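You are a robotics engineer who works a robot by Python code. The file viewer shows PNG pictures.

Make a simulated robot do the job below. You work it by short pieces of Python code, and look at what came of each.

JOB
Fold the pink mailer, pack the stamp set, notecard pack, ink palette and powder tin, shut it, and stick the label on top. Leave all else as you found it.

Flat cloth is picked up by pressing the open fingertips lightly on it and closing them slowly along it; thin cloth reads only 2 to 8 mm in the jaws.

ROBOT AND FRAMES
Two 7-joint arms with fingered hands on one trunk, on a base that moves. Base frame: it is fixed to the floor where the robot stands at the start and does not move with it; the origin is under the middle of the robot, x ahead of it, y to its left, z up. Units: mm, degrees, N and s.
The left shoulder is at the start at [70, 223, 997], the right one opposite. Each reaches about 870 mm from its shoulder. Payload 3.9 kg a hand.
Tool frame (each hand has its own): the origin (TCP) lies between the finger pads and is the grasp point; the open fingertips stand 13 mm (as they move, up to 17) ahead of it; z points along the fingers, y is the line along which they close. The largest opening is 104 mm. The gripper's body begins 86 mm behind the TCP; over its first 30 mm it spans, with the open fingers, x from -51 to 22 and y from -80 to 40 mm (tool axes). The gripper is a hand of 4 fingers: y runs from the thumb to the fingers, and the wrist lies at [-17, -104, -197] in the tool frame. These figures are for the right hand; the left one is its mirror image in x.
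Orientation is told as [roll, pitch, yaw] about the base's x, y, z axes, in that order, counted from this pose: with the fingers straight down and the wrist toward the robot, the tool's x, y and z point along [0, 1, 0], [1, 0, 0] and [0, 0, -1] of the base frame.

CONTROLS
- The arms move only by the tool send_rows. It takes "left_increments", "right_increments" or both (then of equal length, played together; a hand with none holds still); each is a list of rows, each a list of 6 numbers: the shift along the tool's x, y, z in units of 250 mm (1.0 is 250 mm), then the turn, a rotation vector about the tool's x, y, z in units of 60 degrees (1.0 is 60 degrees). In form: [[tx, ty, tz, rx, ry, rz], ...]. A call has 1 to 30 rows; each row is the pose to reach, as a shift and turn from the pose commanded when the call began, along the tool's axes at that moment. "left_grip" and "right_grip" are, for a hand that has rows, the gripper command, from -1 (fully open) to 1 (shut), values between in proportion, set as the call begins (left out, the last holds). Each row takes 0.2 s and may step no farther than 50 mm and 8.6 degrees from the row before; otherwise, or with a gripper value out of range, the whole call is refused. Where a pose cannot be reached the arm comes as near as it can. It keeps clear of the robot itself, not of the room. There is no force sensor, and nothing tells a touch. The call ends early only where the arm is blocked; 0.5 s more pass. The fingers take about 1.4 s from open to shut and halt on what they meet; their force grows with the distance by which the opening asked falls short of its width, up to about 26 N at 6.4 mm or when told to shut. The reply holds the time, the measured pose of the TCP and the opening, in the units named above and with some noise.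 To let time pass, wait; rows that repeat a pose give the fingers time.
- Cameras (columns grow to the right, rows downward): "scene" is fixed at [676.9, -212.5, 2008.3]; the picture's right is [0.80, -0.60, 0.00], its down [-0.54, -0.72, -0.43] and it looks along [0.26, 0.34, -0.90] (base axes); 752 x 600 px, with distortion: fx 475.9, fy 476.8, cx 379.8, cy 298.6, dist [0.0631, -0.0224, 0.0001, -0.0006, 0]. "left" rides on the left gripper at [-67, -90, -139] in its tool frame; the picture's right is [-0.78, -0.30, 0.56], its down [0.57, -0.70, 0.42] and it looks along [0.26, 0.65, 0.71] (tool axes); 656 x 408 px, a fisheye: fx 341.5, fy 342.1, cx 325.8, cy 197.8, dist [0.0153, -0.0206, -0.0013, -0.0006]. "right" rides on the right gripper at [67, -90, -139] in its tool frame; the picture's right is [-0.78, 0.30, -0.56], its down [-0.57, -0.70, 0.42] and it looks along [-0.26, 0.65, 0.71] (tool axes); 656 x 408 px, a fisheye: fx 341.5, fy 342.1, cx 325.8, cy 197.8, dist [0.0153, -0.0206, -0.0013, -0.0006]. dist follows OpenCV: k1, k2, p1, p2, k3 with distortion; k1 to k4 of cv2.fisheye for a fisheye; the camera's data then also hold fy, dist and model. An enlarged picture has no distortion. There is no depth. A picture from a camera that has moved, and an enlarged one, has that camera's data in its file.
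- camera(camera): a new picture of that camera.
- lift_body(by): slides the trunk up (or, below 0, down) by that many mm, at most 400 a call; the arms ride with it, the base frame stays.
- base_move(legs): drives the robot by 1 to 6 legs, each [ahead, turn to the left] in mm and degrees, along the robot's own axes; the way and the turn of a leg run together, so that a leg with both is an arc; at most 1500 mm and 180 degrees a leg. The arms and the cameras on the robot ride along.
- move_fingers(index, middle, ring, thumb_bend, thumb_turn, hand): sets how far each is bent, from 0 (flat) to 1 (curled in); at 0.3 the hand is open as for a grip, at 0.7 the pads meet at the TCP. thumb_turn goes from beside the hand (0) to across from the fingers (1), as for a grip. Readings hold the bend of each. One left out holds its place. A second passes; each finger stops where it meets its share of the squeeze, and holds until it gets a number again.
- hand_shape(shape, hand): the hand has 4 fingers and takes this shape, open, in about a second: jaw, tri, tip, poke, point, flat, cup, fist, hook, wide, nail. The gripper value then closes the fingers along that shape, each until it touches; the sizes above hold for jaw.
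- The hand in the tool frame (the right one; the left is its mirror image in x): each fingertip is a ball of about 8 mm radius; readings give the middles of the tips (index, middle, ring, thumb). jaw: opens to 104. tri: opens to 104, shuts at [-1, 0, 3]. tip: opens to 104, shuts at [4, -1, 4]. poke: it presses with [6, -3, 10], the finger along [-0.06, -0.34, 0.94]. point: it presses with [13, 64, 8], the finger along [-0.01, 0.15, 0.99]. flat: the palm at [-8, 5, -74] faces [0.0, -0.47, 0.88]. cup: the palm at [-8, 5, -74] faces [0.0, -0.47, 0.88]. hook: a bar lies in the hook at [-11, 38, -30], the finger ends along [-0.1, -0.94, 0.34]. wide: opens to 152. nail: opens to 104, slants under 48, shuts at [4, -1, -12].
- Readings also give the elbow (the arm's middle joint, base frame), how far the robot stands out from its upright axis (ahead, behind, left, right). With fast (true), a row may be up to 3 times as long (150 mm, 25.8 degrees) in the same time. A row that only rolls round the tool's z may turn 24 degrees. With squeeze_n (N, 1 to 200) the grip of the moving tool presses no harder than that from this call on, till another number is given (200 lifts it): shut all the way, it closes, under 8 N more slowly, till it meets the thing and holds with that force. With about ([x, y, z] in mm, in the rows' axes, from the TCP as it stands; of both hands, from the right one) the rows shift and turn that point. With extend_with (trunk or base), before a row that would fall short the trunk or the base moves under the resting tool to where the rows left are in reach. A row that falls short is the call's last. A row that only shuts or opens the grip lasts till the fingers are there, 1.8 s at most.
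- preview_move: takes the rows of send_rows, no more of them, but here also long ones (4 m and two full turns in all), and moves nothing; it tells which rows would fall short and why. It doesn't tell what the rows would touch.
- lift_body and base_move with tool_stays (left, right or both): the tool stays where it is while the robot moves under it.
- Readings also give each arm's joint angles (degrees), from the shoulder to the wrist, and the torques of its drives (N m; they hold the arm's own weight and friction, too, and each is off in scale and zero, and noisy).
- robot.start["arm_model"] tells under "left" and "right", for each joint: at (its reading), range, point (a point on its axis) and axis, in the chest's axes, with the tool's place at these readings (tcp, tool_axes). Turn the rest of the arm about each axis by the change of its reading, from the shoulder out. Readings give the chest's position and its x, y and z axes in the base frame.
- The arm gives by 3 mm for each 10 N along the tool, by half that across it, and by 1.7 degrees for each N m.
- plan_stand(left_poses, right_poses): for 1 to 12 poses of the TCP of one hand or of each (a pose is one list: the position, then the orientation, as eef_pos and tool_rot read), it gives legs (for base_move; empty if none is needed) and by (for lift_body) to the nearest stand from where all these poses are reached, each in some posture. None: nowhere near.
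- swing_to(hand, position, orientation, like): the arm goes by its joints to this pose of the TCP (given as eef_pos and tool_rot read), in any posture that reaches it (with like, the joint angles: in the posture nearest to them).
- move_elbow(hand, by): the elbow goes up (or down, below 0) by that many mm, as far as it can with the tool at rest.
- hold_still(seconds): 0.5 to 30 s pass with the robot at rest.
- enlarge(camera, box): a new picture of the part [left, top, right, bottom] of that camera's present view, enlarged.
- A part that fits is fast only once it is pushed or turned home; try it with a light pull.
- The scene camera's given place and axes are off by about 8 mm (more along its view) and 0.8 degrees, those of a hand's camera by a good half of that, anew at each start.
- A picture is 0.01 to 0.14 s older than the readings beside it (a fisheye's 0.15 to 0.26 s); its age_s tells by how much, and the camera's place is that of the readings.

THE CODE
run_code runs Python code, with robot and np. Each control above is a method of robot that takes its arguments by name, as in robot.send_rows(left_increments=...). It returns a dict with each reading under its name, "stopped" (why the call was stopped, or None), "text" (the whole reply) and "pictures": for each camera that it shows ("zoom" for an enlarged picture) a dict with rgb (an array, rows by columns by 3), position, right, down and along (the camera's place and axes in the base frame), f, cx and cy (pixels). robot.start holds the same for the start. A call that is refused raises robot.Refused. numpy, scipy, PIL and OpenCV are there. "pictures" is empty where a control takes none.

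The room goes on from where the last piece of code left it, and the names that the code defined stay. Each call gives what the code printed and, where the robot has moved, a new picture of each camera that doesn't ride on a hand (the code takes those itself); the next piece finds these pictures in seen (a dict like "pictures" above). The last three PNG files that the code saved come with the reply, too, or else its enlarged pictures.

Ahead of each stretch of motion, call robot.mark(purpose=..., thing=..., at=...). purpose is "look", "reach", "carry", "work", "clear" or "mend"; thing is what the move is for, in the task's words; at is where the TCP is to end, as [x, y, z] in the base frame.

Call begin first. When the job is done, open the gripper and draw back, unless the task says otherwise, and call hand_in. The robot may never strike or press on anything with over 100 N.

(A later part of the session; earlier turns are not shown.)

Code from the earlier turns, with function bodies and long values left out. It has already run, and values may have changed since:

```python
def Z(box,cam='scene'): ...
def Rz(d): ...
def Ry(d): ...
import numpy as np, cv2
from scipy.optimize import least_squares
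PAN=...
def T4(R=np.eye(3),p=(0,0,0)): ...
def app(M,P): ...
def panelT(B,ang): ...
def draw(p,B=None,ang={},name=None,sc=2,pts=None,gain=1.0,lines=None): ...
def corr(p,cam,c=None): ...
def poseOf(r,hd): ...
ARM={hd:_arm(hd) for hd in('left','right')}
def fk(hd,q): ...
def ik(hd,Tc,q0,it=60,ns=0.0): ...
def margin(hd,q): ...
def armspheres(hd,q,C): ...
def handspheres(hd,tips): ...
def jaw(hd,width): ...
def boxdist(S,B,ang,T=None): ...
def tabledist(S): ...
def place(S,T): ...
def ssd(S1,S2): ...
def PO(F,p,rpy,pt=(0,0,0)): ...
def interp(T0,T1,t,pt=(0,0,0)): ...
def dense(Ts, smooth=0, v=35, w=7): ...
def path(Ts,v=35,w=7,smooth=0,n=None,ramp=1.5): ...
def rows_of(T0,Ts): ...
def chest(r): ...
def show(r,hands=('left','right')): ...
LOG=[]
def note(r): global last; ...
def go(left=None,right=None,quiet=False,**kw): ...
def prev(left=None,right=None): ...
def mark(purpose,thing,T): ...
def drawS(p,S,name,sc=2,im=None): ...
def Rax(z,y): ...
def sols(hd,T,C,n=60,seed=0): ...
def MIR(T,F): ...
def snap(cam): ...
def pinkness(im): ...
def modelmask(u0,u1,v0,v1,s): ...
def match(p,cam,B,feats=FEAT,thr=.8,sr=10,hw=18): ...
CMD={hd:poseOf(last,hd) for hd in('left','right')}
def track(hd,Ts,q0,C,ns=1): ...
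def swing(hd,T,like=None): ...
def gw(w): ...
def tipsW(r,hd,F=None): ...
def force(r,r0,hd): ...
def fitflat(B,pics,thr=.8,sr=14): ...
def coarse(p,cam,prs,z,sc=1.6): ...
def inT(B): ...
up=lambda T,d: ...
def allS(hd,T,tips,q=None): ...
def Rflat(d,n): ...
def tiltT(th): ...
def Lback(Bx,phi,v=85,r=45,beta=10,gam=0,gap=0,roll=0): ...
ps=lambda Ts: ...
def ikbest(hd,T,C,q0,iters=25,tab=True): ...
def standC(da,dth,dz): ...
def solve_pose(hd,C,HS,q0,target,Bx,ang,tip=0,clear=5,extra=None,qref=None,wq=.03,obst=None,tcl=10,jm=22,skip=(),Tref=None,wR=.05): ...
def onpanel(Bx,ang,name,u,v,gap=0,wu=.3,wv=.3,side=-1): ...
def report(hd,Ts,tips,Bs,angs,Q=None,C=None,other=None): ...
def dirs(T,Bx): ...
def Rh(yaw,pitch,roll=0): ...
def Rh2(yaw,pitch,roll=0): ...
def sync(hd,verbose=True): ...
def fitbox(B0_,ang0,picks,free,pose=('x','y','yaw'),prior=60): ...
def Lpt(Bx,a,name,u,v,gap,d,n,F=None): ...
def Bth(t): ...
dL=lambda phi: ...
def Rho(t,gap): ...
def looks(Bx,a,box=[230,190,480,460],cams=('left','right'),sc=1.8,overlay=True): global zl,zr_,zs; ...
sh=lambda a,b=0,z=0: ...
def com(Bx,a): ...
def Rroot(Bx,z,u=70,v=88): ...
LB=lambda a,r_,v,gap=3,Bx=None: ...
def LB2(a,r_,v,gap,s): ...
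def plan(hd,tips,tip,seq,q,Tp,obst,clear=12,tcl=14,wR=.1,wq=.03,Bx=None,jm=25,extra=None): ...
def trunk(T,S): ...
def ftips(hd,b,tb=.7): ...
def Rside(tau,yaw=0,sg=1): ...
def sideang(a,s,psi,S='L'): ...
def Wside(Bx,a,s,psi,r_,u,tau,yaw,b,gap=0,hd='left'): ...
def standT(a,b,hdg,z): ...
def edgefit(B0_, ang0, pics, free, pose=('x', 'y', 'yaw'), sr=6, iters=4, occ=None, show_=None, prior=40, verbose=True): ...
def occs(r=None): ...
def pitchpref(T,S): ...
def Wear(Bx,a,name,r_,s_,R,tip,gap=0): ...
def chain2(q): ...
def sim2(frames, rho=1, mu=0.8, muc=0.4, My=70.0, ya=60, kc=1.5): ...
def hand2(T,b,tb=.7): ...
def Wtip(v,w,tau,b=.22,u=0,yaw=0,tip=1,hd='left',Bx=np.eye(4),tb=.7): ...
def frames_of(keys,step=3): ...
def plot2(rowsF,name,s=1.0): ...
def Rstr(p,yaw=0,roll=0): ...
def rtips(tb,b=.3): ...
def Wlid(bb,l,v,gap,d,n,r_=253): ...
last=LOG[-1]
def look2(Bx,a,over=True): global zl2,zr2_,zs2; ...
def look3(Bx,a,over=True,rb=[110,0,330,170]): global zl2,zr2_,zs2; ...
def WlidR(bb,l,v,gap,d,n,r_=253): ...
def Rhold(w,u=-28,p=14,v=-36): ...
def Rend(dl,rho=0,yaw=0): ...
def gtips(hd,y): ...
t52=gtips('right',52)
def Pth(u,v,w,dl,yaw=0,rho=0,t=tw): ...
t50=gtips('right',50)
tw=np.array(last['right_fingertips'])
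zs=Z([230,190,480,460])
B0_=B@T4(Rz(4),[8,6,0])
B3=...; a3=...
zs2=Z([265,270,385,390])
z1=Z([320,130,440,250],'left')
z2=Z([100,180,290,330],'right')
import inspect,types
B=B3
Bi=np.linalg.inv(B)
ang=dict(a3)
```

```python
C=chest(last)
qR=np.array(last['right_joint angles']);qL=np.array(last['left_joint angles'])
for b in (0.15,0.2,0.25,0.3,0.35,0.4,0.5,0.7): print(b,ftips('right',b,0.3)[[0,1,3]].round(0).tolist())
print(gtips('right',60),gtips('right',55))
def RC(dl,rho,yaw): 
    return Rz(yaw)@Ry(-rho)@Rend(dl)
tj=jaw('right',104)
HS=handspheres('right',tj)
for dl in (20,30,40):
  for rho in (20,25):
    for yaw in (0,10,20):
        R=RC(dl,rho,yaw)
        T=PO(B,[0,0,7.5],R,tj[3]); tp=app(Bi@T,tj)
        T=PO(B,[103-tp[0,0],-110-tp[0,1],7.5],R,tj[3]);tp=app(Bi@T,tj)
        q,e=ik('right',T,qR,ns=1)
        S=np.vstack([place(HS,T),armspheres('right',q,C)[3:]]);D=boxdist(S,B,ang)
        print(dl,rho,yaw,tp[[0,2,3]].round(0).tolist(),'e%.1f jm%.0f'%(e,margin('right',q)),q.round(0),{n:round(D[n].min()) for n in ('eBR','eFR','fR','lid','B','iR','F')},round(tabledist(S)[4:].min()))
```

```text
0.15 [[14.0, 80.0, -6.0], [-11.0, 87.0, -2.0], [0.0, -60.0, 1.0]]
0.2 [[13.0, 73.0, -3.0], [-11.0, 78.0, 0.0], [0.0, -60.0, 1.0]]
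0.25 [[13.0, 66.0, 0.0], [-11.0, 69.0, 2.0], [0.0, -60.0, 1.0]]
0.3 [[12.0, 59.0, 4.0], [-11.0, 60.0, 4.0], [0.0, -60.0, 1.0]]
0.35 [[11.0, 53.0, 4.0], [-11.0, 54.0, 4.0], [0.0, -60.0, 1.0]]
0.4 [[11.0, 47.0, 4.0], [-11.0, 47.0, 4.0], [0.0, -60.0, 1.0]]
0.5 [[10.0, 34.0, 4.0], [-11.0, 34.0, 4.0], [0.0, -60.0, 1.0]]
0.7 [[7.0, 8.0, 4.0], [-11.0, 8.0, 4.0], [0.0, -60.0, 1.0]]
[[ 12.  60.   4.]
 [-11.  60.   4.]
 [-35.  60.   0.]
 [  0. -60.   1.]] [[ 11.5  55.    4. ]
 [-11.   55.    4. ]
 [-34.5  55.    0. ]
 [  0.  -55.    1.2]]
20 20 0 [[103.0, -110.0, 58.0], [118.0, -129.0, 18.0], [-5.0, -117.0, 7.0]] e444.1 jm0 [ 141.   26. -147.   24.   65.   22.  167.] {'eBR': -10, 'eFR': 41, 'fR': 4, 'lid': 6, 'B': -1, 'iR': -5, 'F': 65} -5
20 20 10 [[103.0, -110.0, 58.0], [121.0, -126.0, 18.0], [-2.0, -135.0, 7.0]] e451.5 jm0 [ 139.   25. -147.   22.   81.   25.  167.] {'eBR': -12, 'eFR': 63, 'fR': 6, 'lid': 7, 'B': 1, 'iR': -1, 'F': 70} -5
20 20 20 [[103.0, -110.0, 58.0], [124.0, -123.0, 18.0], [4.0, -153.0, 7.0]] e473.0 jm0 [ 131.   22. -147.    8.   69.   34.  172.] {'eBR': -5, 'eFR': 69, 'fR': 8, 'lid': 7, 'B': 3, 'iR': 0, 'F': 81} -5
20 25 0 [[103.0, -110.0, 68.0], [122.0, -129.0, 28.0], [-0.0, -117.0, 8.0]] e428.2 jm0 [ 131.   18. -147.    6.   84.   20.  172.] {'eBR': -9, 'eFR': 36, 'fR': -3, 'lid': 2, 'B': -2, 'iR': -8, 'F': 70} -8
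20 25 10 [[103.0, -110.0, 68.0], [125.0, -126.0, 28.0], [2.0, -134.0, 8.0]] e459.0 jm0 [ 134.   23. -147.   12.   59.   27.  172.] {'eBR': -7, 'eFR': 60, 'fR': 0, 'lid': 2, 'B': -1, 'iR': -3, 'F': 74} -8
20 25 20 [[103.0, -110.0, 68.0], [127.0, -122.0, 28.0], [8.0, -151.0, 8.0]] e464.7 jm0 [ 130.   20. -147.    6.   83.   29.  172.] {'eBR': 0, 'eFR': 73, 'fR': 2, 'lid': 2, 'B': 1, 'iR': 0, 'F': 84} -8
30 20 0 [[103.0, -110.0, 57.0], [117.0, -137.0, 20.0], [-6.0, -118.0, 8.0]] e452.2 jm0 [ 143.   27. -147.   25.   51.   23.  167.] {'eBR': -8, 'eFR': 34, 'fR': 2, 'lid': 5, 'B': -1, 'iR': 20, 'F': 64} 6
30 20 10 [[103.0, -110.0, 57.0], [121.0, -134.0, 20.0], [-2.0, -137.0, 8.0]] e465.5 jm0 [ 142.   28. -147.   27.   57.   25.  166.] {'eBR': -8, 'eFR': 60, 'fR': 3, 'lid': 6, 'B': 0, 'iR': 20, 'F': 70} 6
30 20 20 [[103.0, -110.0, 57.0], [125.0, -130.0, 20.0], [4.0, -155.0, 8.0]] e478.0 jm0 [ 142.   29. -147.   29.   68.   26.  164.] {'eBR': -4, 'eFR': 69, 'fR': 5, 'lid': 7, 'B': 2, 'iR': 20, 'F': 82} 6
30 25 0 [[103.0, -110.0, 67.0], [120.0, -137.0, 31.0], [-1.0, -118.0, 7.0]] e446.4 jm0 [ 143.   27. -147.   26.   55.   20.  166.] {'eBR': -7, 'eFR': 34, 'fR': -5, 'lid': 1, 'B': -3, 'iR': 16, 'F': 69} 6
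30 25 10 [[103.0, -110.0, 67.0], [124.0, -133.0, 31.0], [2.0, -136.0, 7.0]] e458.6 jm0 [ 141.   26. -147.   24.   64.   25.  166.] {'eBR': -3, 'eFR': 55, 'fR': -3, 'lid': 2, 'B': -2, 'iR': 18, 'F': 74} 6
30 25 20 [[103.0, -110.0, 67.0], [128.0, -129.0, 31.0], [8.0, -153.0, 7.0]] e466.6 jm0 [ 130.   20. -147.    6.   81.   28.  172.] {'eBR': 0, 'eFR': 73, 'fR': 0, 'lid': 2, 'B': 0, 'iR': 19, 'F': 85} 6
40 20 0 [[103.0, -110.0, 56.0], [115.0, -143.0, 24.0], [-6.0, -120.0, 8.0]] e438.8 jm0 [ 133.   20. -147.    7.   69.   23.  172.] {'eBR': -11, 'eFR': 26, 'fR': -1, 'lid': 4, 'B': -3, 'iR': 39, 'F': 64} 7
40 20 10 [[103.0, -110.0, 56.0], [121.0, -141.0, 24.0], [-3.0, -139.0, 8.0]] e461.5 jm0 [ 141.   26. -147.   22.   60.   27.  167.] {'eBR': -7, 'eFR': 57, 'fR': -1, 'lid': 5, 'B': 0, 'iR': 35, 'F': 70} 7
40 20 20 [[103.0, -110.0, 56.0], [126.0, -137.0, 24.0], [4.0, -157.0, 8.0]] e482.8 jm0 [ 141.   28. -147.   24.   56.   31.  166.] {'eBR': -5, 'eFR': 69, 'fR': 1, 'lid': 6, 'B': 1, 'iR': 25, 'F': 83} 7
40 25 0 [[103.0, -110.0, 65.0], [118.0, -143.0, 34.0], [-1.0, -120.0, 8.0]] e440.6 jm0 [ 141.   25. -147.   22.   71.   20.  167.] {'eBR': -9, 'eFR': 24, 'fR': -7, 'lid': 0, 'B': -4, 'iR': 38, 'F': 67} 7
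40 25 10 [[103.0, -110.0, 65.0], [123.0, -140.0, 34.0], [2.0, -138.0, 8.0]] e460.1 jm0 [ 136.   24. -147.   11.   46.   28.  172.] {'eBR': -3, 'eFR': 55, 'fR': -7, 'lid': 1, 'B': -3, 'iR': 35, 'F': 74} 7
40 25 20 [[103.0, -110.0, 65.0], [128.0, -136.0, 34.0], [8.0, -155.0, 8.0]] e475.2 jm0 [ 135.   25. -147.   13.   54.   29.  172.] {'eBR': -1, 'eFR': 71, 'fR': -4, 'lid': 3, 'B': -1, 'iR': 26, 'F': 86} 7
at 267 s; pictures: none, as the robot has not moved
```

```python
Ci=np.linalg.inv(C)
t60=gtips('right',60);t60[3]=[0,-60,1]
def Pix(u,v,w,dl,rho,yaw,t=t60): return PO(B,[u,v,w],RC(dl,rho,yaw),t[0])
R=RC(30,20,14);T=PO(B,[0,0,7.5],R,t60[3]); tp=app(Bi@T,t60)
Tc=PO(B,[104-tp[0,0],-110-tp[0,1],7.5],R,t60[3]);print(app(Bi@Tc,t60))
print((Bi@CMD['right']).round(2))
T1=Pix(80,-205,84,30,2,-8); T2=Pix(110,-200,84,30,10,2); T3=Pix(112,-150,70,30,19,12); T4_=up(Tc,3)
Ts=path([CMD['right'],T1,T2,T3,T4_],v=30,w=6,smooth=1)
Q=track('right',Ts,qR,C); 
print(type(Q),len(Q))
Qr=Q[0] if isinstance(Q,tuple) else Q
for i,T in enumerate(Ts):
    tt=gtips('right',max(60,84-8*(i+1)))
    report('right',[T],tt,B,ang,[Qr[i]],C); 
# left
TL0=Bi@CMD['left']; tl_=np.array(last['left_fingertips']);print(TL0.round(2),tl_,last['left_bend'])
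for tau,v,w in ((27,127,28),(18,128,32),(10,128,36),(5,128,40)):
    T=B@Wtip(v,w,tau,tip=3,u=-10);q,e=ik('left',Ci@T,qL,ns=1);print(tau,e,margin('left',q),q.round(0))
print(qL)
```

```text
[[ 104.  -110.    56.9]
 [ 113.4 -119.5   38.2]
 [ 123.4 -133.    20.5]
 [  -0.4 -144.9    7.5]]
[[   0.1    1.     0.1  -16.3]
 [   0.5   -0.1    0.9 -168.1]
 [   0.9    0.    -0.5   46.7]
 [   0.     0.     0.     1. ]]
<class 'tuple'> 2
0 eFR:3#31 eBR:16#1 iR:17#2 | table 18#2 jm 47 [ 31.  67. -68.  81.   4.  30. 125.] 
0 eFR:3#3 eBR:15#1 iR:28#2 | table 30#2 jm 46 [ 34.  66. -69.  76.   4.  33. 126.] 
0 eBR:16#1 eFR:33#3 iR:38#2 | table 38#2 jm 47 [ 38.  62. -71.  67.   4.  40. 125.] 
0 eBR:18#1 fR:44#0 iR:47#2 | table 39#2 jm 50 [ 42.  56. -73.  55.   4.  49. 122.] 
0 eBR:18#1 fR:40#0 iR:41#3 | table 37#2 jm 41 [ 44.  49. -75.  43.   5.  57. 119.] 
0 eBR:14#0 rR:29#3 sR:29#3 | table 21#61 jm 28 [ 47.  41. -77.  30.   6.  66. 114.] 
0 eBR:5#9 sR:15#3 fR:18#10 | table 5#61 jm 13 [ 51.  30. -98.  15.  26.  76. 109.] 
0 eBR:-4#8 sR:5#3 fR:5#9 | table -6#61 jm 17 [ 50.  30. -93.  19.  22.  74. 106.] 
0 eBR:-7#8 B:0#10 fR:2#9 | table -8#61 jm 21 [ 50.  32. -91.  23.  20.  72. 105.] 
[[  1.   -0.2  -0.1 -18.4]
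 [ -0.2  -0.9  -0.4 114.3]
 [ -0.    0.5  -0.9  35.8]
 [  0.    0.    0.    1. ]] [[-12.7  55.2   3.7]
 [ 10.6  48.1   5.3]
 [ 33.2  43.2   3.2]
 [ -0.1 -18.7   4. ]] [0.34, 0.39, 0.42, 0.67, 1.0]
27 1.3476621752512698e-05 42.94125623019856 [ 13.  33. -20. 101.  89. -62. -61.]
18 4.585513410119625e-05 39.73879024569766 [ 17.  36. -25. 104.  81. -62. -50.]
10 0.0007666535656219233 38.168633079622765 [ 21.  38. -29. 106.  74. -65. -42.]
5 0.00581844085062504 37.62554538283919 [ 24.  38. -32. 106.  70. -68. -37.]
[ 20.2  31.9 -20.4  93.3  96.4 -72.8 -69.9]
at 267 s; pictures: none, as the robot has not moved
```

```python
def optclamp(tips,wi=54,vi=-112,q0=qR,ui=103):
    HS=handspheres('right',tips);T_=panelT(B,ang);lo,hi=ARM['right']['rng'].T
    def res(q,rep=False):
        T=C@fk('right',q)[0];S=np.vstack([place(HS,T),armspheres('right',q,C)[3:]]);P=app(Bi,S[:4,:3])
        D=boxdist(S,B,ang,T_);dt=tabledist(S)
        o=[(P[0]-[ui,vi,wi])*[1,.4,.3],[(P[3,2]-7.5)*2],[max(0,P[3,1]+100)*.3,min(0,P[3,1]+185)*.3]]
        for n,c in (('fR',7),('lid',5),('eFR',10),('F',10),('B',2)): o.append(np.minimum(D[n]-c,0))
        o.append(np.minimum(D['eBR']+6,0)*.3)
        m=np.ones(len(S),bool);m[[3,31]]=False
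        o+= [np.minimum(dt[m]-np.where(np.arange(len(S))>46,25,10)[m],0),np.minimum(np.minimum(q-lo,hi-q)-28,0)*.3,(q-qR)*.03]
        if rep: return P.round(0).tolist(),{n:round(D[n].min()) for n in ('eBR','eFR','fR','lid','B')},round(dt[47:].min())
        return np.concatenate(o)
    s=least_squares(res,q0,bounds=(lo,hi),x_scale=10.,max_nfev=80);return s.x,C@fk('right',s.x)[0],s.cost,res(s.x,True)
for name,tt in (('j60',t60),('w70',gtips('right',70)),('w84',tw),('t52',t52),('f.15',ftips('right',.15,.3)),('f.15t.5',ftips('right',.15,.5))):
    q,T,c,rp=optclamp(tt);print(name,round(c,1),q.round(0),rp,(Bi@T)[:3,:3].T.round(2).tolist())
```

```text
j60 3.0 [ 43.  51. -77.  60.   8.  40. 101.] ([[103.0, -115.0, 50.0], [111.0, -130.0, 34.0], [118.0, -148.0, 19.0], [-6.0, -142.0, 8.0]], {'eBR': -8, 'eFR': 55, 'fR': 7, 'lid': 12, 'B': 1}, 25) [[-0.32, 0.62, 0.71], [0.94, 0.14, 0.3], [0.09, 0.77, -0.63]]
w70 3.0 [ 37.  55. -72.  73.  12.  27. 100.] ([[104.0, -116.0, 50.0], [108.0, -131.0, 33.0], [112.0, -150.0, 16.0], [-30.0, -126.0, 8.0]], {'eBR': -7, 'eFR': 25, 'fR': 7, 'lid': 11, 'B': 1}, 25) [[-0.19, 0.63, 0.75], [0.97, -0.0, 0.25], [0.16, 0.77, -0.61]]
w84 2.6 [ 39.  54. -73.  65.  -4.  36. 111.] ([[103.0, -116.0, 52.0], [110.0, -132.0, 32.0], [116.0, -152.0, 16.0], [-55.0, -151.0, 7.0]], {'eBR': -7, 'eFR': 10, 'fR': 7, 'lid': 11, 'B': 1}, 27) [[-0.25, 0.65, 0.72], [0.97, 0.14, 0.2], [0.03, 0.75, -0.66]]
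t52 6.4 [ 30.  52. -64.  78.  27.  20.  81.] ([[102.0, -117.0, 49.0], [106.0, -131.0, 32.0], [109.0, -149.0, 17.0], [6.0, -112.0, 8.0]], {'eBR': -10, 'eFR': 10, 'fR': 6, 'lid': 13, 'B': 2}, 25) [[-0.18, 0.63, 0.76], [0.93, -0.14, 0.33], [0.31, 0.77, -0.56]]
f.15 6.1 [ 36.  54. -70.  69.  -0.  33. 110.] ([[104.0, -118.0, 53.0], [116.0, -131.0, 33.0], [116.0, -152.0, 16.0], [-29.0, -131.0, 8.0]], {'eBR': -9, 'eFR': 31, 'fR': 8, 'lid': 12, 'B': 1}, 25) [[-0.21, 0.63, 0.75], [0.97, 0.07, 0.22], [0.09, 0.78, -0.63]]
f.15t.5 6.9 [ 31.  55. -65.  75.   3.  24. 103.] ([[103.0, -120.0, 53.0], [116.0, -133.0, 34.0], [115.0, -155.0, 18.0], [-3.0, -123.0, 8.0]], {'eBR': -10, 'eFR': 16, 'fR': 9, 'lid': 12, 'B': 1}, 25) [[-0.19, 0.67, 0.71], [0.96, -0.0, 0.26], [0.18, 0.74, -0.65]]
at 267 s; pictures: none, as the robot has not moved
```

```python
t70=gtips('right',70);print(t70)
q,Tc,c,rp=optclamp(t70,ui=112,wi=54,vi=-114);print(q.round(0),rp)
Rc=(Bi@Tc)[:3,:3]
def Pi(p,s): 
    R=interp(Bi@CMD['right'],T4(Rc),s)[:3,:3];return PO(B,p,R,t70[0])
pi=app(Bi@Tc,t70[0])
Ts=path([CMD['right'],Pi([66,-203,86],.2),Pi([110,-200,90],.55),Pi([pi[0]+3,-155,74],.9),up(Tc,3)],v=30,w=6,smooth=1)
Qr=track('right',Ts,qR,C)[0]
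for i,T in enumerate(Ts):
    tt=gtips('right',max(70,84-5*(i+1)))
    report('right',[T],tt,B,ang,[Qr[i]],C)
_=prev(right=Ts)
for r in LOG[-8:]: print(r['t'],r['right_gripper_width'],r['right_fingertips'][0],r['right_fingertips'][3],r['right_bend'])
```

```text
[[ 12.9  70.   -2.2]
 [-11.   70.   -2.2]
 [-35.9  70.   -6.2]
 [  0.  -70.   -4.8]]
[ 43.  51. -78.  60.   6.  39. 105.] ([[112.0, -115.0, 51.0], [119.0, -130.0, 34.0], [126.0, -149.0, 18.0], [-18.0, -144.0, 8.0]], {'eBR': -6, 'eFR': 48, 'fR': 7, 'lid': 15, 'B': 8}, 25)
0 eFR:9#31 eBR:17#1 iR:19#2 | table 21#2 jm 48 [ 31.  67. -68.  81.   4.  31. 124.] 
0 eFR:4#3 eBR:19#1 iR:35#2 | table 37#2 jm 48 [ 35.  67. -70.  75.   3.  36. 124.] 
0 eBR:18#1 eFR:24#3 fR:39#0 | table 44#2 jm 50 [ 40.  62. -72.  65.   1.  42. 122.] 
0 eBR:19#1 fR:32#0 eFR:38#3 | table 41#2 jm 54 [ 42.  56. -73.  59.  -0.  44. 118.] 
0 eBR:11#9 fR:19#9 sR:23#3 | table 25#3 jm 56 [ 42.  53. -72.  58.  -1.  43. 113.] 
0 eBR:-1#8 fR:7#8 sR:8#3 | table 9#3 jm 56 [ 41.  50. -72.  58.  -2.  41. 110.] 
0 eBR:-5#19 sR:3#3 fR:4#7 | table 4#3 jm 57 [ 40.  50. -72.  59.  -2.  40. 109.] 
every row is in reach
253.5 82.4 [11.3, 59.4, 3.0] [2.8, -38.3, 3.0] [0.3, 0.28, 0.3, 0.57, 0.98]
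254.8 51.8 [11.3, 59.4, 3.0] [7.4, -7.5, -2.2] [0.3, 0.28, 0.3, 0.84, 0.98]
256.7 39.2 [11.3, 59.4, 3.0] [9.6, 5.7, -4.5] [0.3, 0.27, 0.3, 0.8, 0.98]
258.6 39.1 [11.3, 59.4, 3.0] [9.2, 4.6, -5.1] [0.3, 0.27, 0.3, 0.8, 0.98]
259.5 150.2 [15.5, 82.0, -13.5] [-0.2, -82.7, -12.8] [0.15, 0.16, 0.14, 0.01, 0.96]
263.7 151.4 [15.4, 83.6, -14.0] [-0.2, -84.0, -15.0] [0.14, 0.16, 0.12, 0.0, 0.96]
264.7 151.4 [15.4, 83.6, -14.0] [-0.2, -84.0, -15.0] [0.14, 0.16, 0.12, 0.0, 0.96]
266.9 151.4 [15.4, 83.6, -14.0] [-0.2, -84.0, -15.0] [0.14, 0.16, 0.12, 0.0, 0.96]
at 267 s; pictures: scene
```

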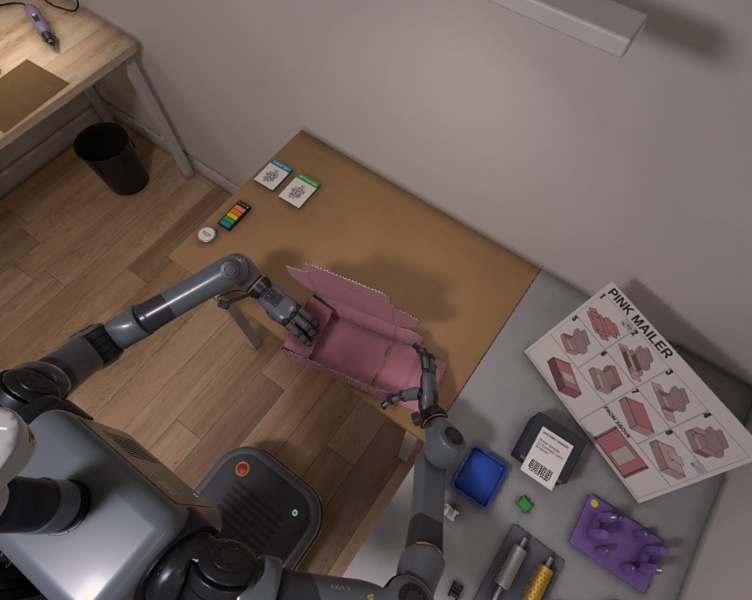

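```python
q,Tc,c,rp=optclamp(tw,ui=111,wi=53,vi=-115);print(q.round(0),rp)
Rc=(Bi@Tc)[:3,:3];pi=app(Bi@Tc,tw[0])
def Pi(p,s): 
    R=interp(Bi@CMD['right'],T4(Rc),s)[:3,:3];return PO(B,p,R,tw[0])
Ts=path([CMD['right'],Pi([64,-205,88],.2),Pi([114,-203,90],.55),Pi([pi[0]+3,-155,72],.9),up(Tc,3)],v=28,w=6,smooth=1)
Ts+=[up(Tc,-1),up(Tc,-3.5)]
Qr=track('right',Ts,qR,C)[0]
report('right',Ts,tw,B,ang,Qr,C)
mark('reach','pink mailer back wall',Tc)
r0=last
r=go(right=Ts)
print(tipsW(r,'right',B))
looks(B,ang,cams=('right',))
```

```text
[ 35.  54. -68.  72.  -0.  26. 110.] ([[111.0, -118.0, 53.0], [115.0, -135.0, 33.0], [119.0, -155.0, 16.0], [-51.0, -132.0, 7.0]], {'eBR': -10, 'eFR': 15, 'fR': 6, 'lid': 15, 'B': 7}, 25)
0 eBR:18#1 eFR:19#31 iR:21#2 | table 23#2 jm 48 [ 30.  68. -68.  82.   4.  30. 124.] 
1 eFR:12#3 eBR:21#1 iR:37#2 | table 38#2 jm 49 [ 33.  67. -68.  78.   2.  33. 123.] 
2 eFR:4#3 eBR:21#1 fR:41#0 | table 41#2 jm 50 [ 37.  63. -70.  71.   1.  35. 122.] 
3 eFR:12#31 eBR:18#1 fR:32#10 | table 35#2 jm 54 [ 38.  59. -70.  69.  -0.  33. 118.] 
4 eBR:7#9 eFR:14#30 fR:18#9 | table 22#3 jm 57 [ 36.  57. -69.  71.  -1.  30. 115.] 
5 eBR:-6#21 fR:6#8 sR:7#3 | table 9#3 jm 60 [ 35.  55. -68.  72.  -2.  27. 112.] 
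6 eBR:-8#8 sR:2#3 fR:4#8 | table 4#3 jm 61 [ 34.  54. -67.  73.  -2.  26. 111.] 
7 eBR:-10#8 sR:-2#3 base:5#3 | table 0#3 jm 61 [ 34.  54. -67.  72.  -2.  26. 111.] 
8 eBR:-11#8 sR:-4#3 base:4#3 | table -2#3 jm 62 [ 34.  53. -67.  71.  -2.  26. 110.] 
t 269.1 stopped None chest [302.5, 45.0, 1206.9]
right table [ 133.4 -185.6   20.7] [ 48.5 -13.2  11.6] err(table) [ 6.  -7.1  7.4] rot [-1.8 -0.4 -0.3] w 151.9
   q [33.3, 53.7, -65.9, 71.9, -1.3, 25.4, 109.3] tau [7.89, 0.97, -0.7, 4.2, -1.84, 0.77, -0.12] 
   tips [[14.7, 84.1, -16.4], [-11.4, 85.3, -13.6], [-36.6, 85.1, -18.2], [-0.4, -84.7, -13.7]] [0.12, 0.15, 0.11, 0.0, 0.96]
[[ 114.2 -130.6   59.5]
 [ 120.2 -145.8   38.9]
 [ 123.4 -166.    23.5]
 [ -47.2 -137.2    8.2]]
at 269 s; pictures: scene, a.png, c.png
```

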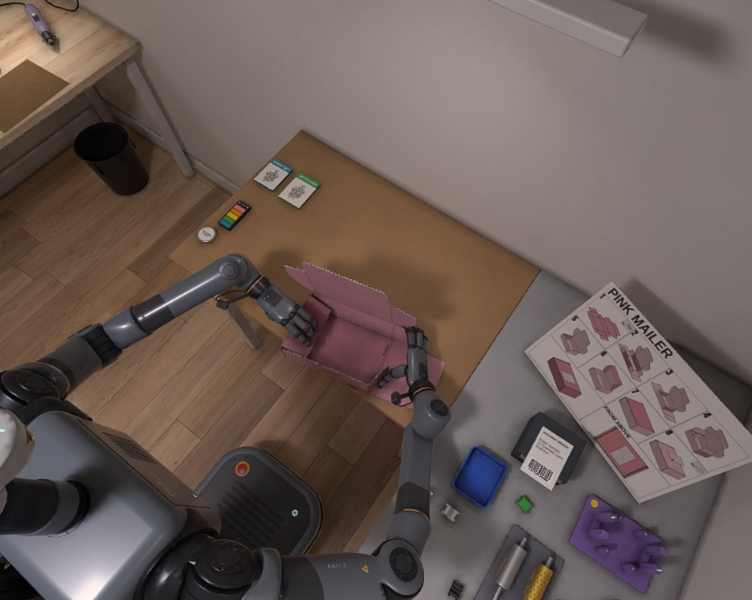

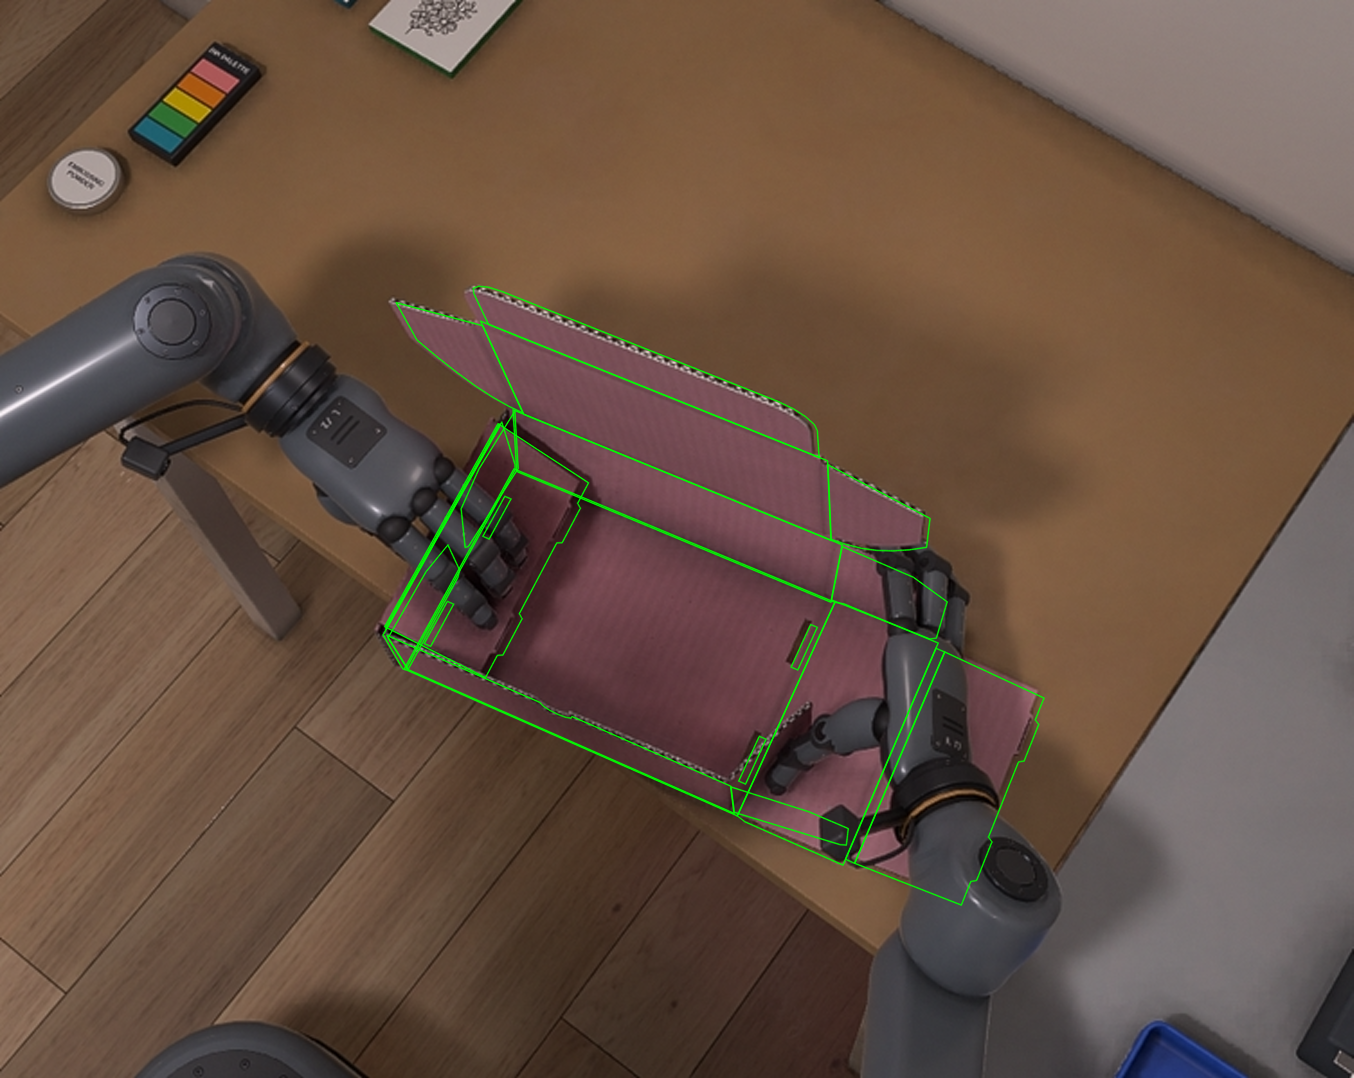

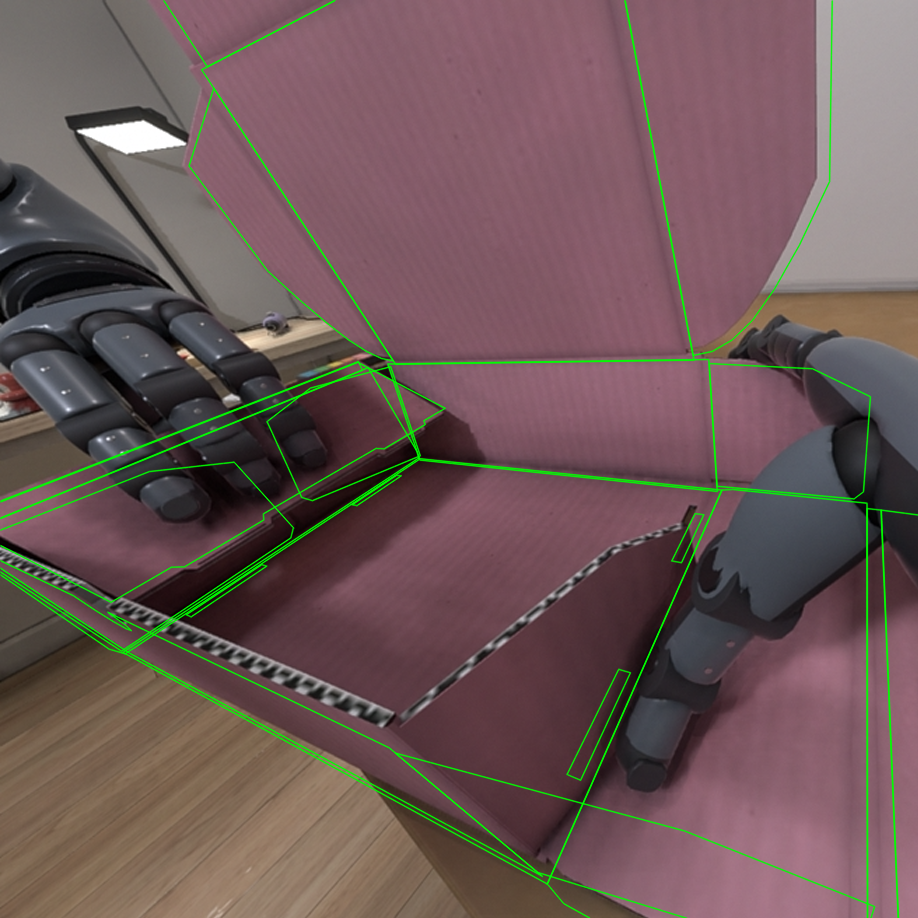

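```python
show(last)
print(force(last,r0,'right'),force(last,r0,'left'))
zs=Z([385,305,445,375]); draw(corr(zs,'scene'),None,{},'a.png',sc=1.5,gain=1.5)
zr_=Z([330,20,560,200],'right'); draw(corr(zr_,'right'),None,{},'b.png',sc=1.5,gain=1.4)
```

```text
t 269.1 stopped None chest [302.5, 45.0, 1206.9]
left table [28.4 40.8 42.6] [  0.3 -27.2 -90.6] err(table) [0.  1.7 5.1] rot [-0.2  0.4 -0.3] w 61.4
   q [19.9, 32.2, -20.3, 93.5, 96.3, -72.8, -69.5] tau [11.45, 3.04, 4.04, 6.32, -0.09, 0.93, -0.24] 
   tips [[-12.7, 55.2, 3.7], [11.5, 45.7, 5.0], [33.2, 41.2, 2.2], [1.7, -19.5, 4.1]] [0.34, 0.41, 0.44, 0.66, 1.0]
right table [ 133.4 -185.6   20.7] [ 48.5 -13.2  11.6] err(table) [ 6.  -7.1  7.4] rot [-1.8 -0.4 -0.3] w 151.9
   q [33.3, 53.7, -65.9, 71.9, -1.3, 25.4, 109.3] tau [7.89, 0.97, -0.7, 4.2, -1.84, 0.77, -0.12] 
   tips [[14.7, 84.1, -16.4], [-11.4, 85.3, -13.6], [-36.6, 85.1, -18.2], [-0.4, -84.7, -13.7]] [0.12, 0.15, 0.11, 0.0, 0.96]
[  4.6 -16.2  19.2] [-5.3  6.   0.5]
at 269 s; pictures: a.png, b.png
```

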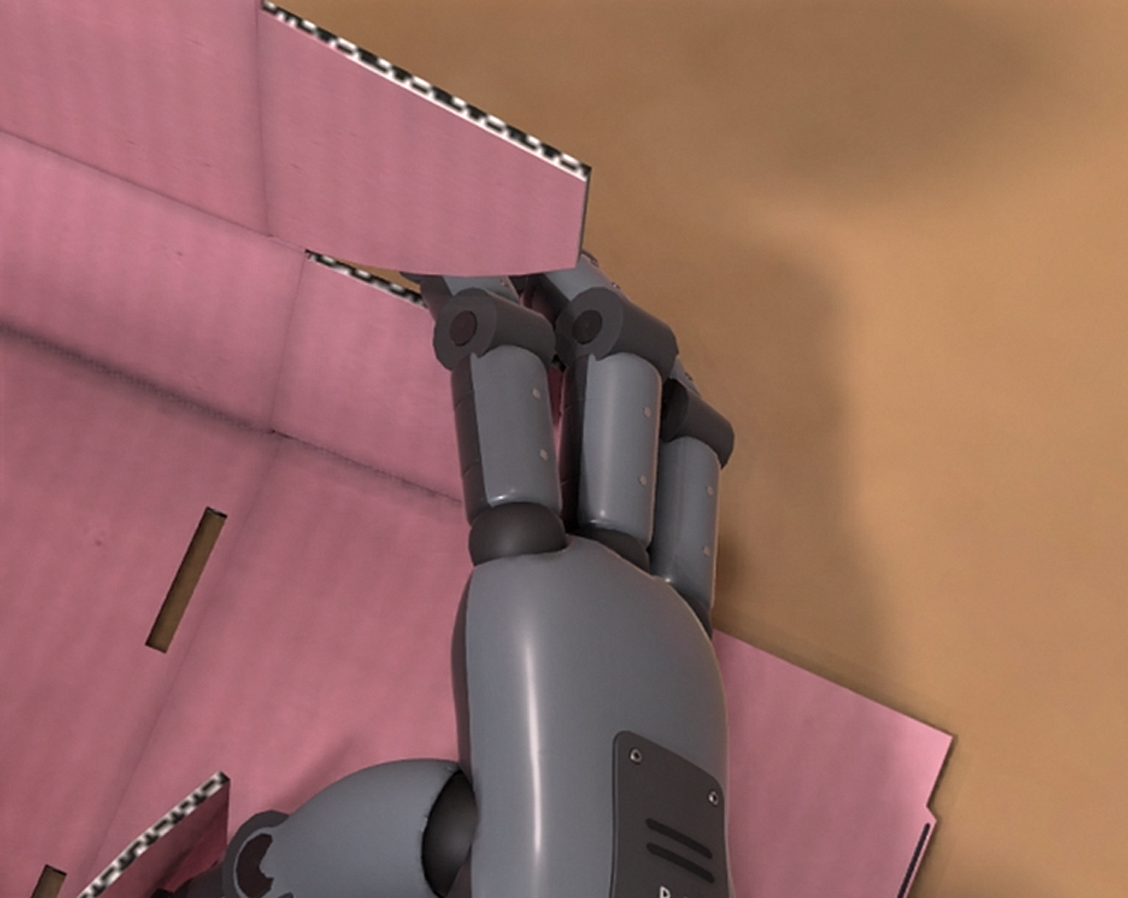

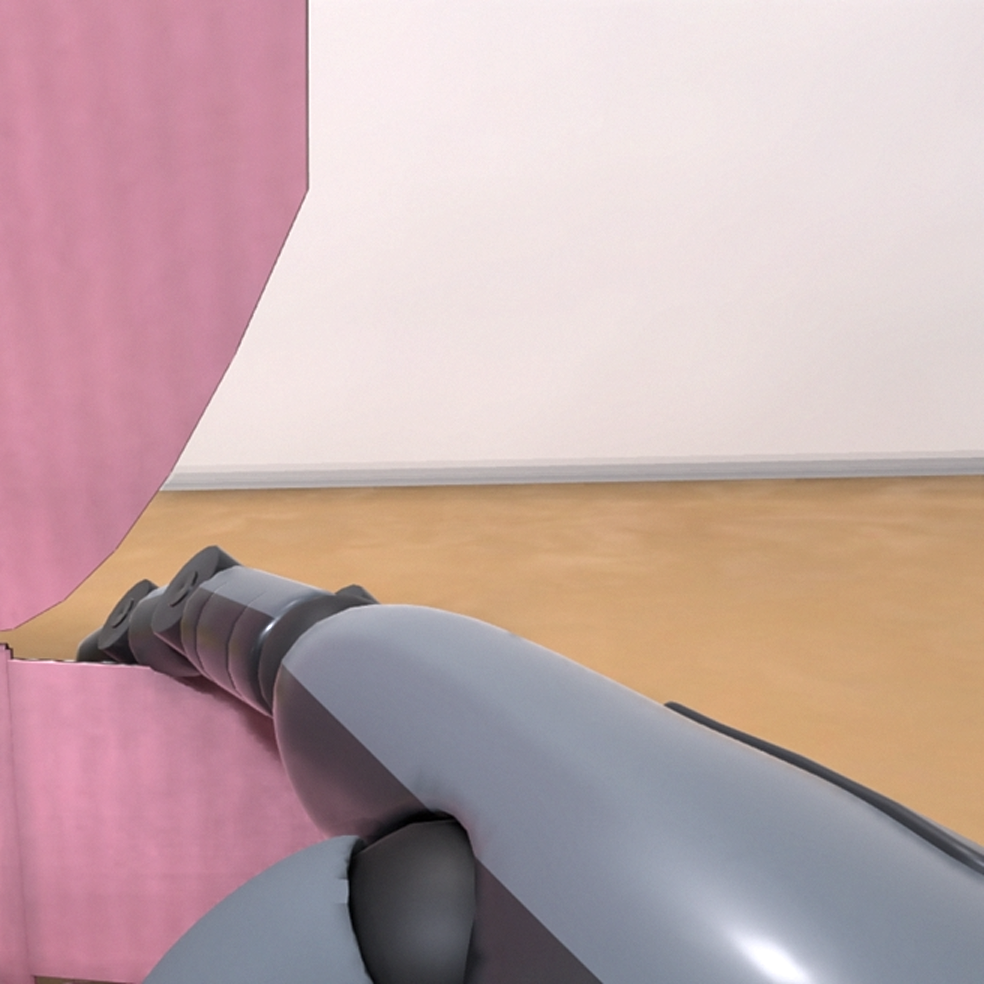

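```python
Bn,an=edgefit(B,ang,[(Z([230,190,480,460]),'scene')],['F','B','lid','iL'],sr=5,occ=occs())[:2]
print(inT(Bn),{k:round(float(v)) for k,v in an.items()})
```

```text
[146] med 0.42 {'x': (1.7, 1.1), 'y': (3.5, 0.6), 'yaw': (0.0, 0.2), 'F': (87.3, 4.2), 'B': (78.5, 1.3), 'lid': (18.9, 1.5), 'iL': (103.5, 40.0)}
(array([ 71.1, -65. ,   1.7]), array([ 0.,  0., 12.])) {'B': 79, 'lid': 19, 'eBL': 90, 'eBR': -1, 'F': 87, 'eFL': 90, 'eFR': 7, 'sL': 90, 'rL': 12, 'iL': 103, 'T': 0}
at 269 s; pictures: 385_zoom.png
```

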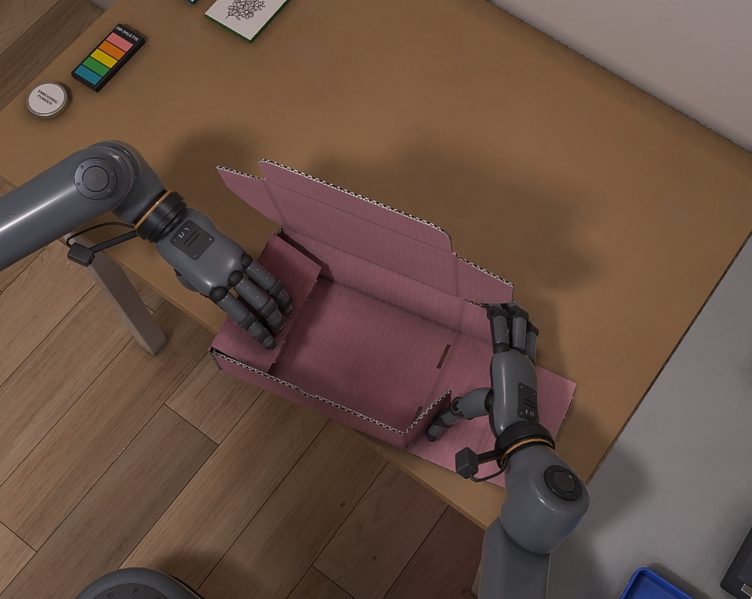

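```python
B=Bn;Bi=np.linalg.inv(B);ang=dict(an);ang['eFR']=75
print(tipsW(last,'left',B),tipsW(last,'right',B))
thL=tipsW(last,'left',B)[3]
TLn=B@Wtip(max(thL[1],127.5),36,28,tip=3,u=-8)
print(app(Bi@TLn,ftips('left',.26,.7)))
Tm=Bi@poseOf(last,'right');th=tipsW(last,'right',B)[3]
Rn=Ry(-1.6)@Tm[:3,:3]
TRn=PO(B,th+[0,0,-3.5],Rn,np.array(last['right_fingertips'][3]));print(app(Bi@TRn,tw))
mark('work','pink mailer back wall',TRn)
r=note(robot.move_fingers(index=.26,middle=.26,ring=.26,hand='left'))
r=go(left=path([CMD['left'],TLn],n=4),right=path([CMD['right'],TRn],n=4))
print(force(r,r0,'right'));print(tipsW(r,'right',B))
r=note(robot.move_fingers(index=.38,middle=.2,hand='right'))
show(r,['right']);print(force(r,r0,'right'));print(tipsW(r,'left',B),tipsW(r,'right',B))
looks(B,ang,cams=('right',))
```

```text
[[-43.1  65.6  62.8]
 [-17.8  68.   57.4]
 [  4.5  68.5  57.9]
 [-14.6 127.2  28.3]] [[ 112.6 -134.1   59.5]
 [ 118.5 -149.4   38.9]
 [ 121.7 -169.5   23.5]
 [ -48.9 -140.7    8.2]]
[[-20.5  63.5  72.3]
 [  3.   60.4  72.2]
 [ 27.5  63.8  75.7]
 [ -8.  127.5  36. ]]
[[ 110.9 -131.9   59.3]
 [ 115.8 -148.4   39.8]
 [ 120.2 -168.7   23.1]
 [ -48.4 -141.6    5.9]]
t 271.8 stopped None chest [303.6, 47.1, 1207.1]
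left table [38.7 51.7 47.8] [ -0.3 -28.4 -77.9] err(table) [0.7 0.1 3.2] rot [-0.4 -0.3 -0. ] w 71.2
   q [13.4, 33.3, -17.8, 101.0, 91.1, -63.1, -61.2] tau [11.16, 4.9, 5.65, 7.05, 0.28, 0.48, 0.02] 
   tips [[-13.3, 64.2, 0.2], [11.2, 64.7, 5.5], [35.1, 64.2, 0.8], [1.6, -20.4, 4.8]] [0.26, 0.26, 0.27, 0.66, 1.0]
right table [ 133.4 -184.9   22.3] [ 48.6 -14.7  11.7] err(table) [0.3 0.8 2.7] rot [0.1 0.1 0. ] w 150.7
   q [31.7, 53.2, -63.9, 72.2, -1.0, 25.7, 106.9] tau [14.48, 10.66, 7.05, 1.22, -0.24, -0.01, -0.13] 
   tips [[14.9, 80.4, -13.3], [-10.4, 83.3, -13.3], [-36.4, 82.8, -16.6], [0.8, -84.2, -14.5]] [0.16, 0.16, 0.13, 0.0, 0.95]
[ 0.6 -4.   7.5]
[[ 108.6 -130.8   60.3]
 [ 116.1 -147.6   42.7]
 [ 119.8 -167.3   25.8]
 [ -48.2 -140.     9.1]]
t 273.5 stopped None chest [303.9, 44.8, 1206.5]
right table [ 134.4 -188.7   24.3] [ 48.3 -15.5  11.2] err(table) [ 1.4 -3.1  4.7] rot [-0.8 -0.3 -0.3] w 144.9
   q [31.2, 53.5, -63.0, 72.7, -1.0, 25.2, 106.2] tau [12.67, 6.76, 5.81, 2.28, -0.65, 0.32, -0.02] 
   tips [[14.4, 75.9, -7.5], [-11.5, 79.3, 0.7], [-36.7, 82.8, -17.2], [-0.9, -83.3, -13.5]] [0.19, 0.19, 0.13, 0.0, 0.97]
[ 0.4 -8.7  9.9]
[[-22.3  62.8  76.1]
 [  2.2  58.4  76.7]
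 [ 26.1  62.4  75.4]
 [ -7.  134.9  31.2]] [[ 105.  -131.3   58.1]
 [ 114.8 -142.5   35.1]
 [ 119.5 -172.8   29.3]
 [ -46.6 -143.6    8.3]]
at 274 s; pictures: scene, a.png, c.png
```

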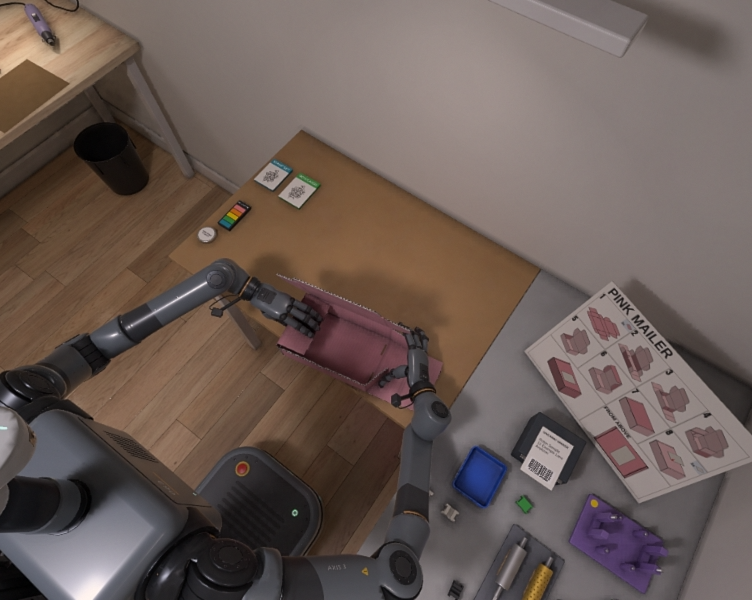

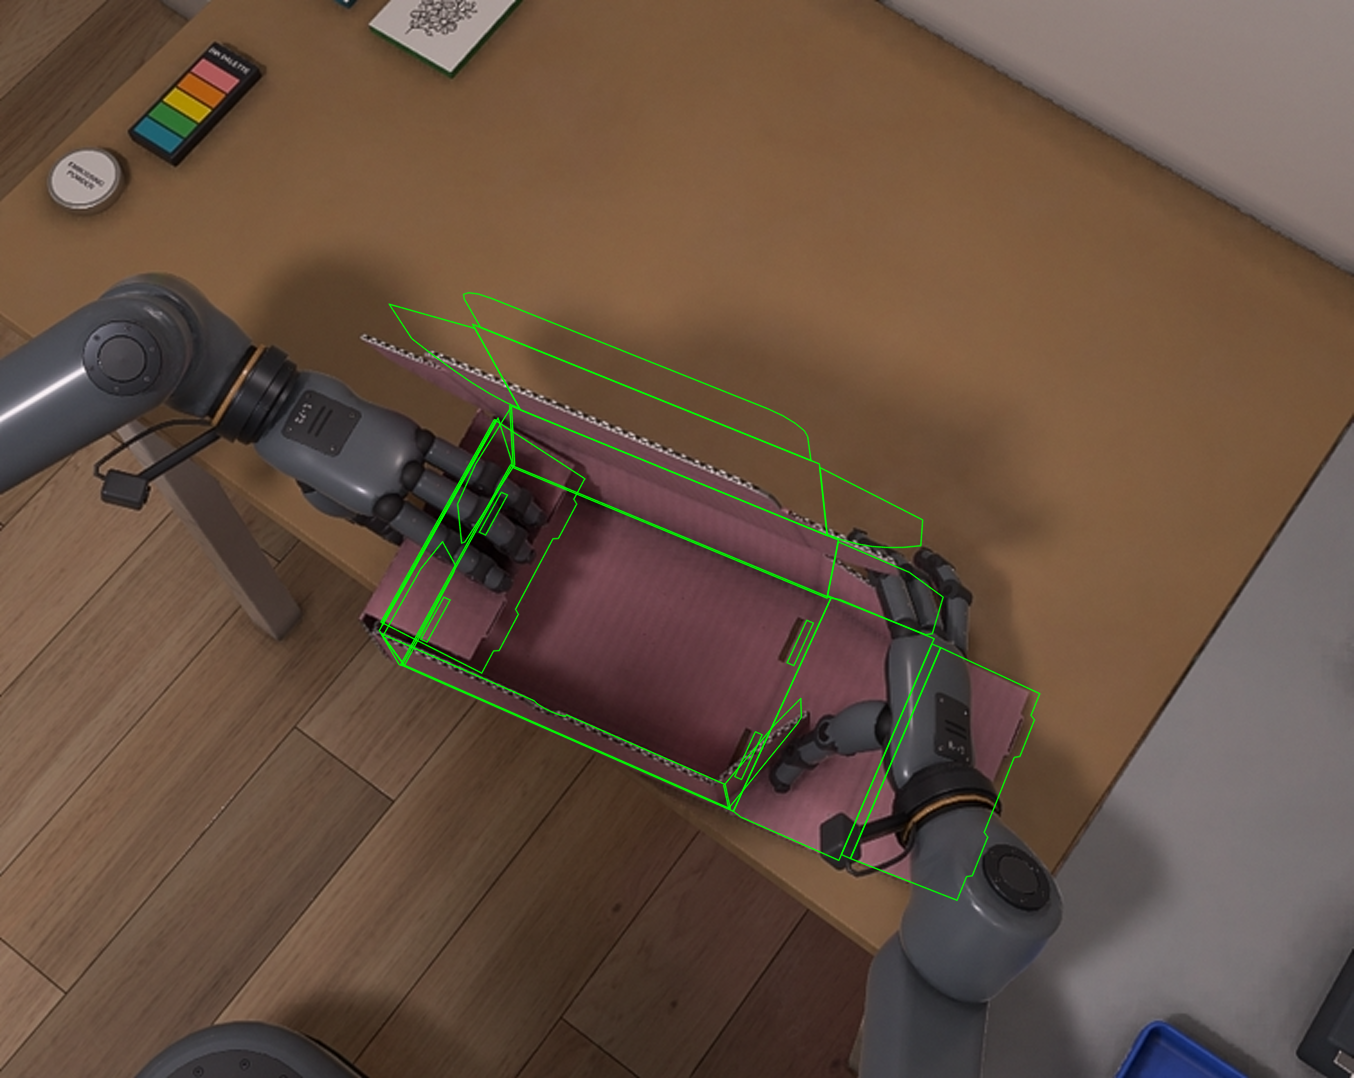

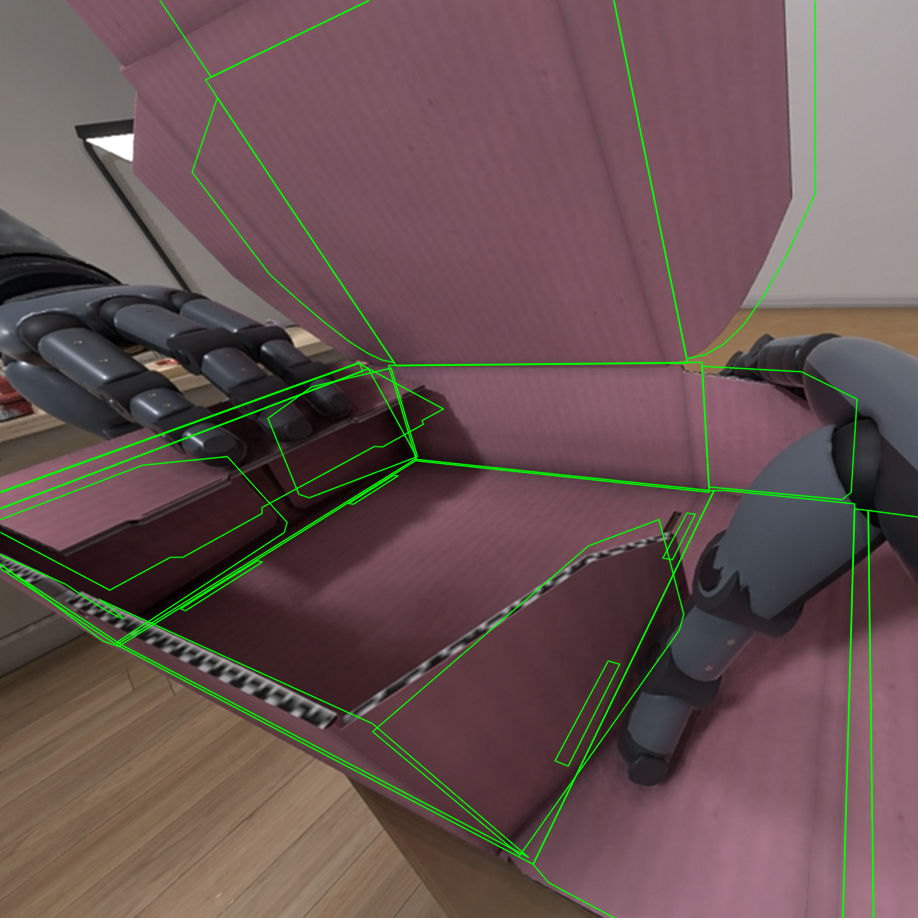

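```python
a0=dict(ang);a0.update(B=88,F=83,sL=86,iL=92,lid=19)
B0_=B@T4(p=[-1,4,0])
zs=Z([250,240,460,430])
Bn,an=edgefit(B0_,a0,[(zs,'scene')],['F','B','lid','iL','sL','eFR'],sr=6,occ=occs())[:2]
print(inT(Bn),{k:round(float(v)) for k,v in an.items()})
draw(corr(zs,'scene'),Bn,an,'a.png',sc=1.8,gain=1.3)
zr_=Z([0,0,400,330],'right');draw(corr(zr_,'right'),Bn,an,'b.png',sc=1.8,gain=1.4)
zl=Z([200,60,440,260],'left');draw(corr(zl,'left'),Bn,an,'c.png',sc=1.5,gain=1.6)
print(tipsW(last,'left',Bn),tipsW(last,'right',Bn))
```

```text
[130] med 0.52 {'x': (1.8, 1.2), 'y': (2.2, 2.6), 'yaw': (-0.6, 0.3), 'F': (83.3, 3.7), 'B': (86.4, 1.7), 'lid': (20.5, 2.1), 'iL': (92.0, 40.0), 'sL': (85.7, 2.0), 'eFR': (75.0, 40.0)}
(array([ 70.6, -58.8,   1.7]), array([ 0. ,  0. , 11.5])) {'B': 86, 'lid': 21, 'eBL': 90, 'eBR': -1, 'F': 83, 'eFL': 90, 'eFR': 75, 'sL': 86, 'rL': 12, 'iL': 92, 'T': 0}
[[-23.7  56.3  76.1]
 [  0.8  52.2  76.7]
 [ 24.7  56.4  75.4]
 [ -9.1 128.6  31.2]] [[ 105.6 -136.5   58.1]
 [ 115.4 -147.7   35.1]
 [ 120.4 -177.8   29.3]
 [ -46.  -150.3    8.3]]
at 274 s; pictures: a.png, b.png, c.png
```

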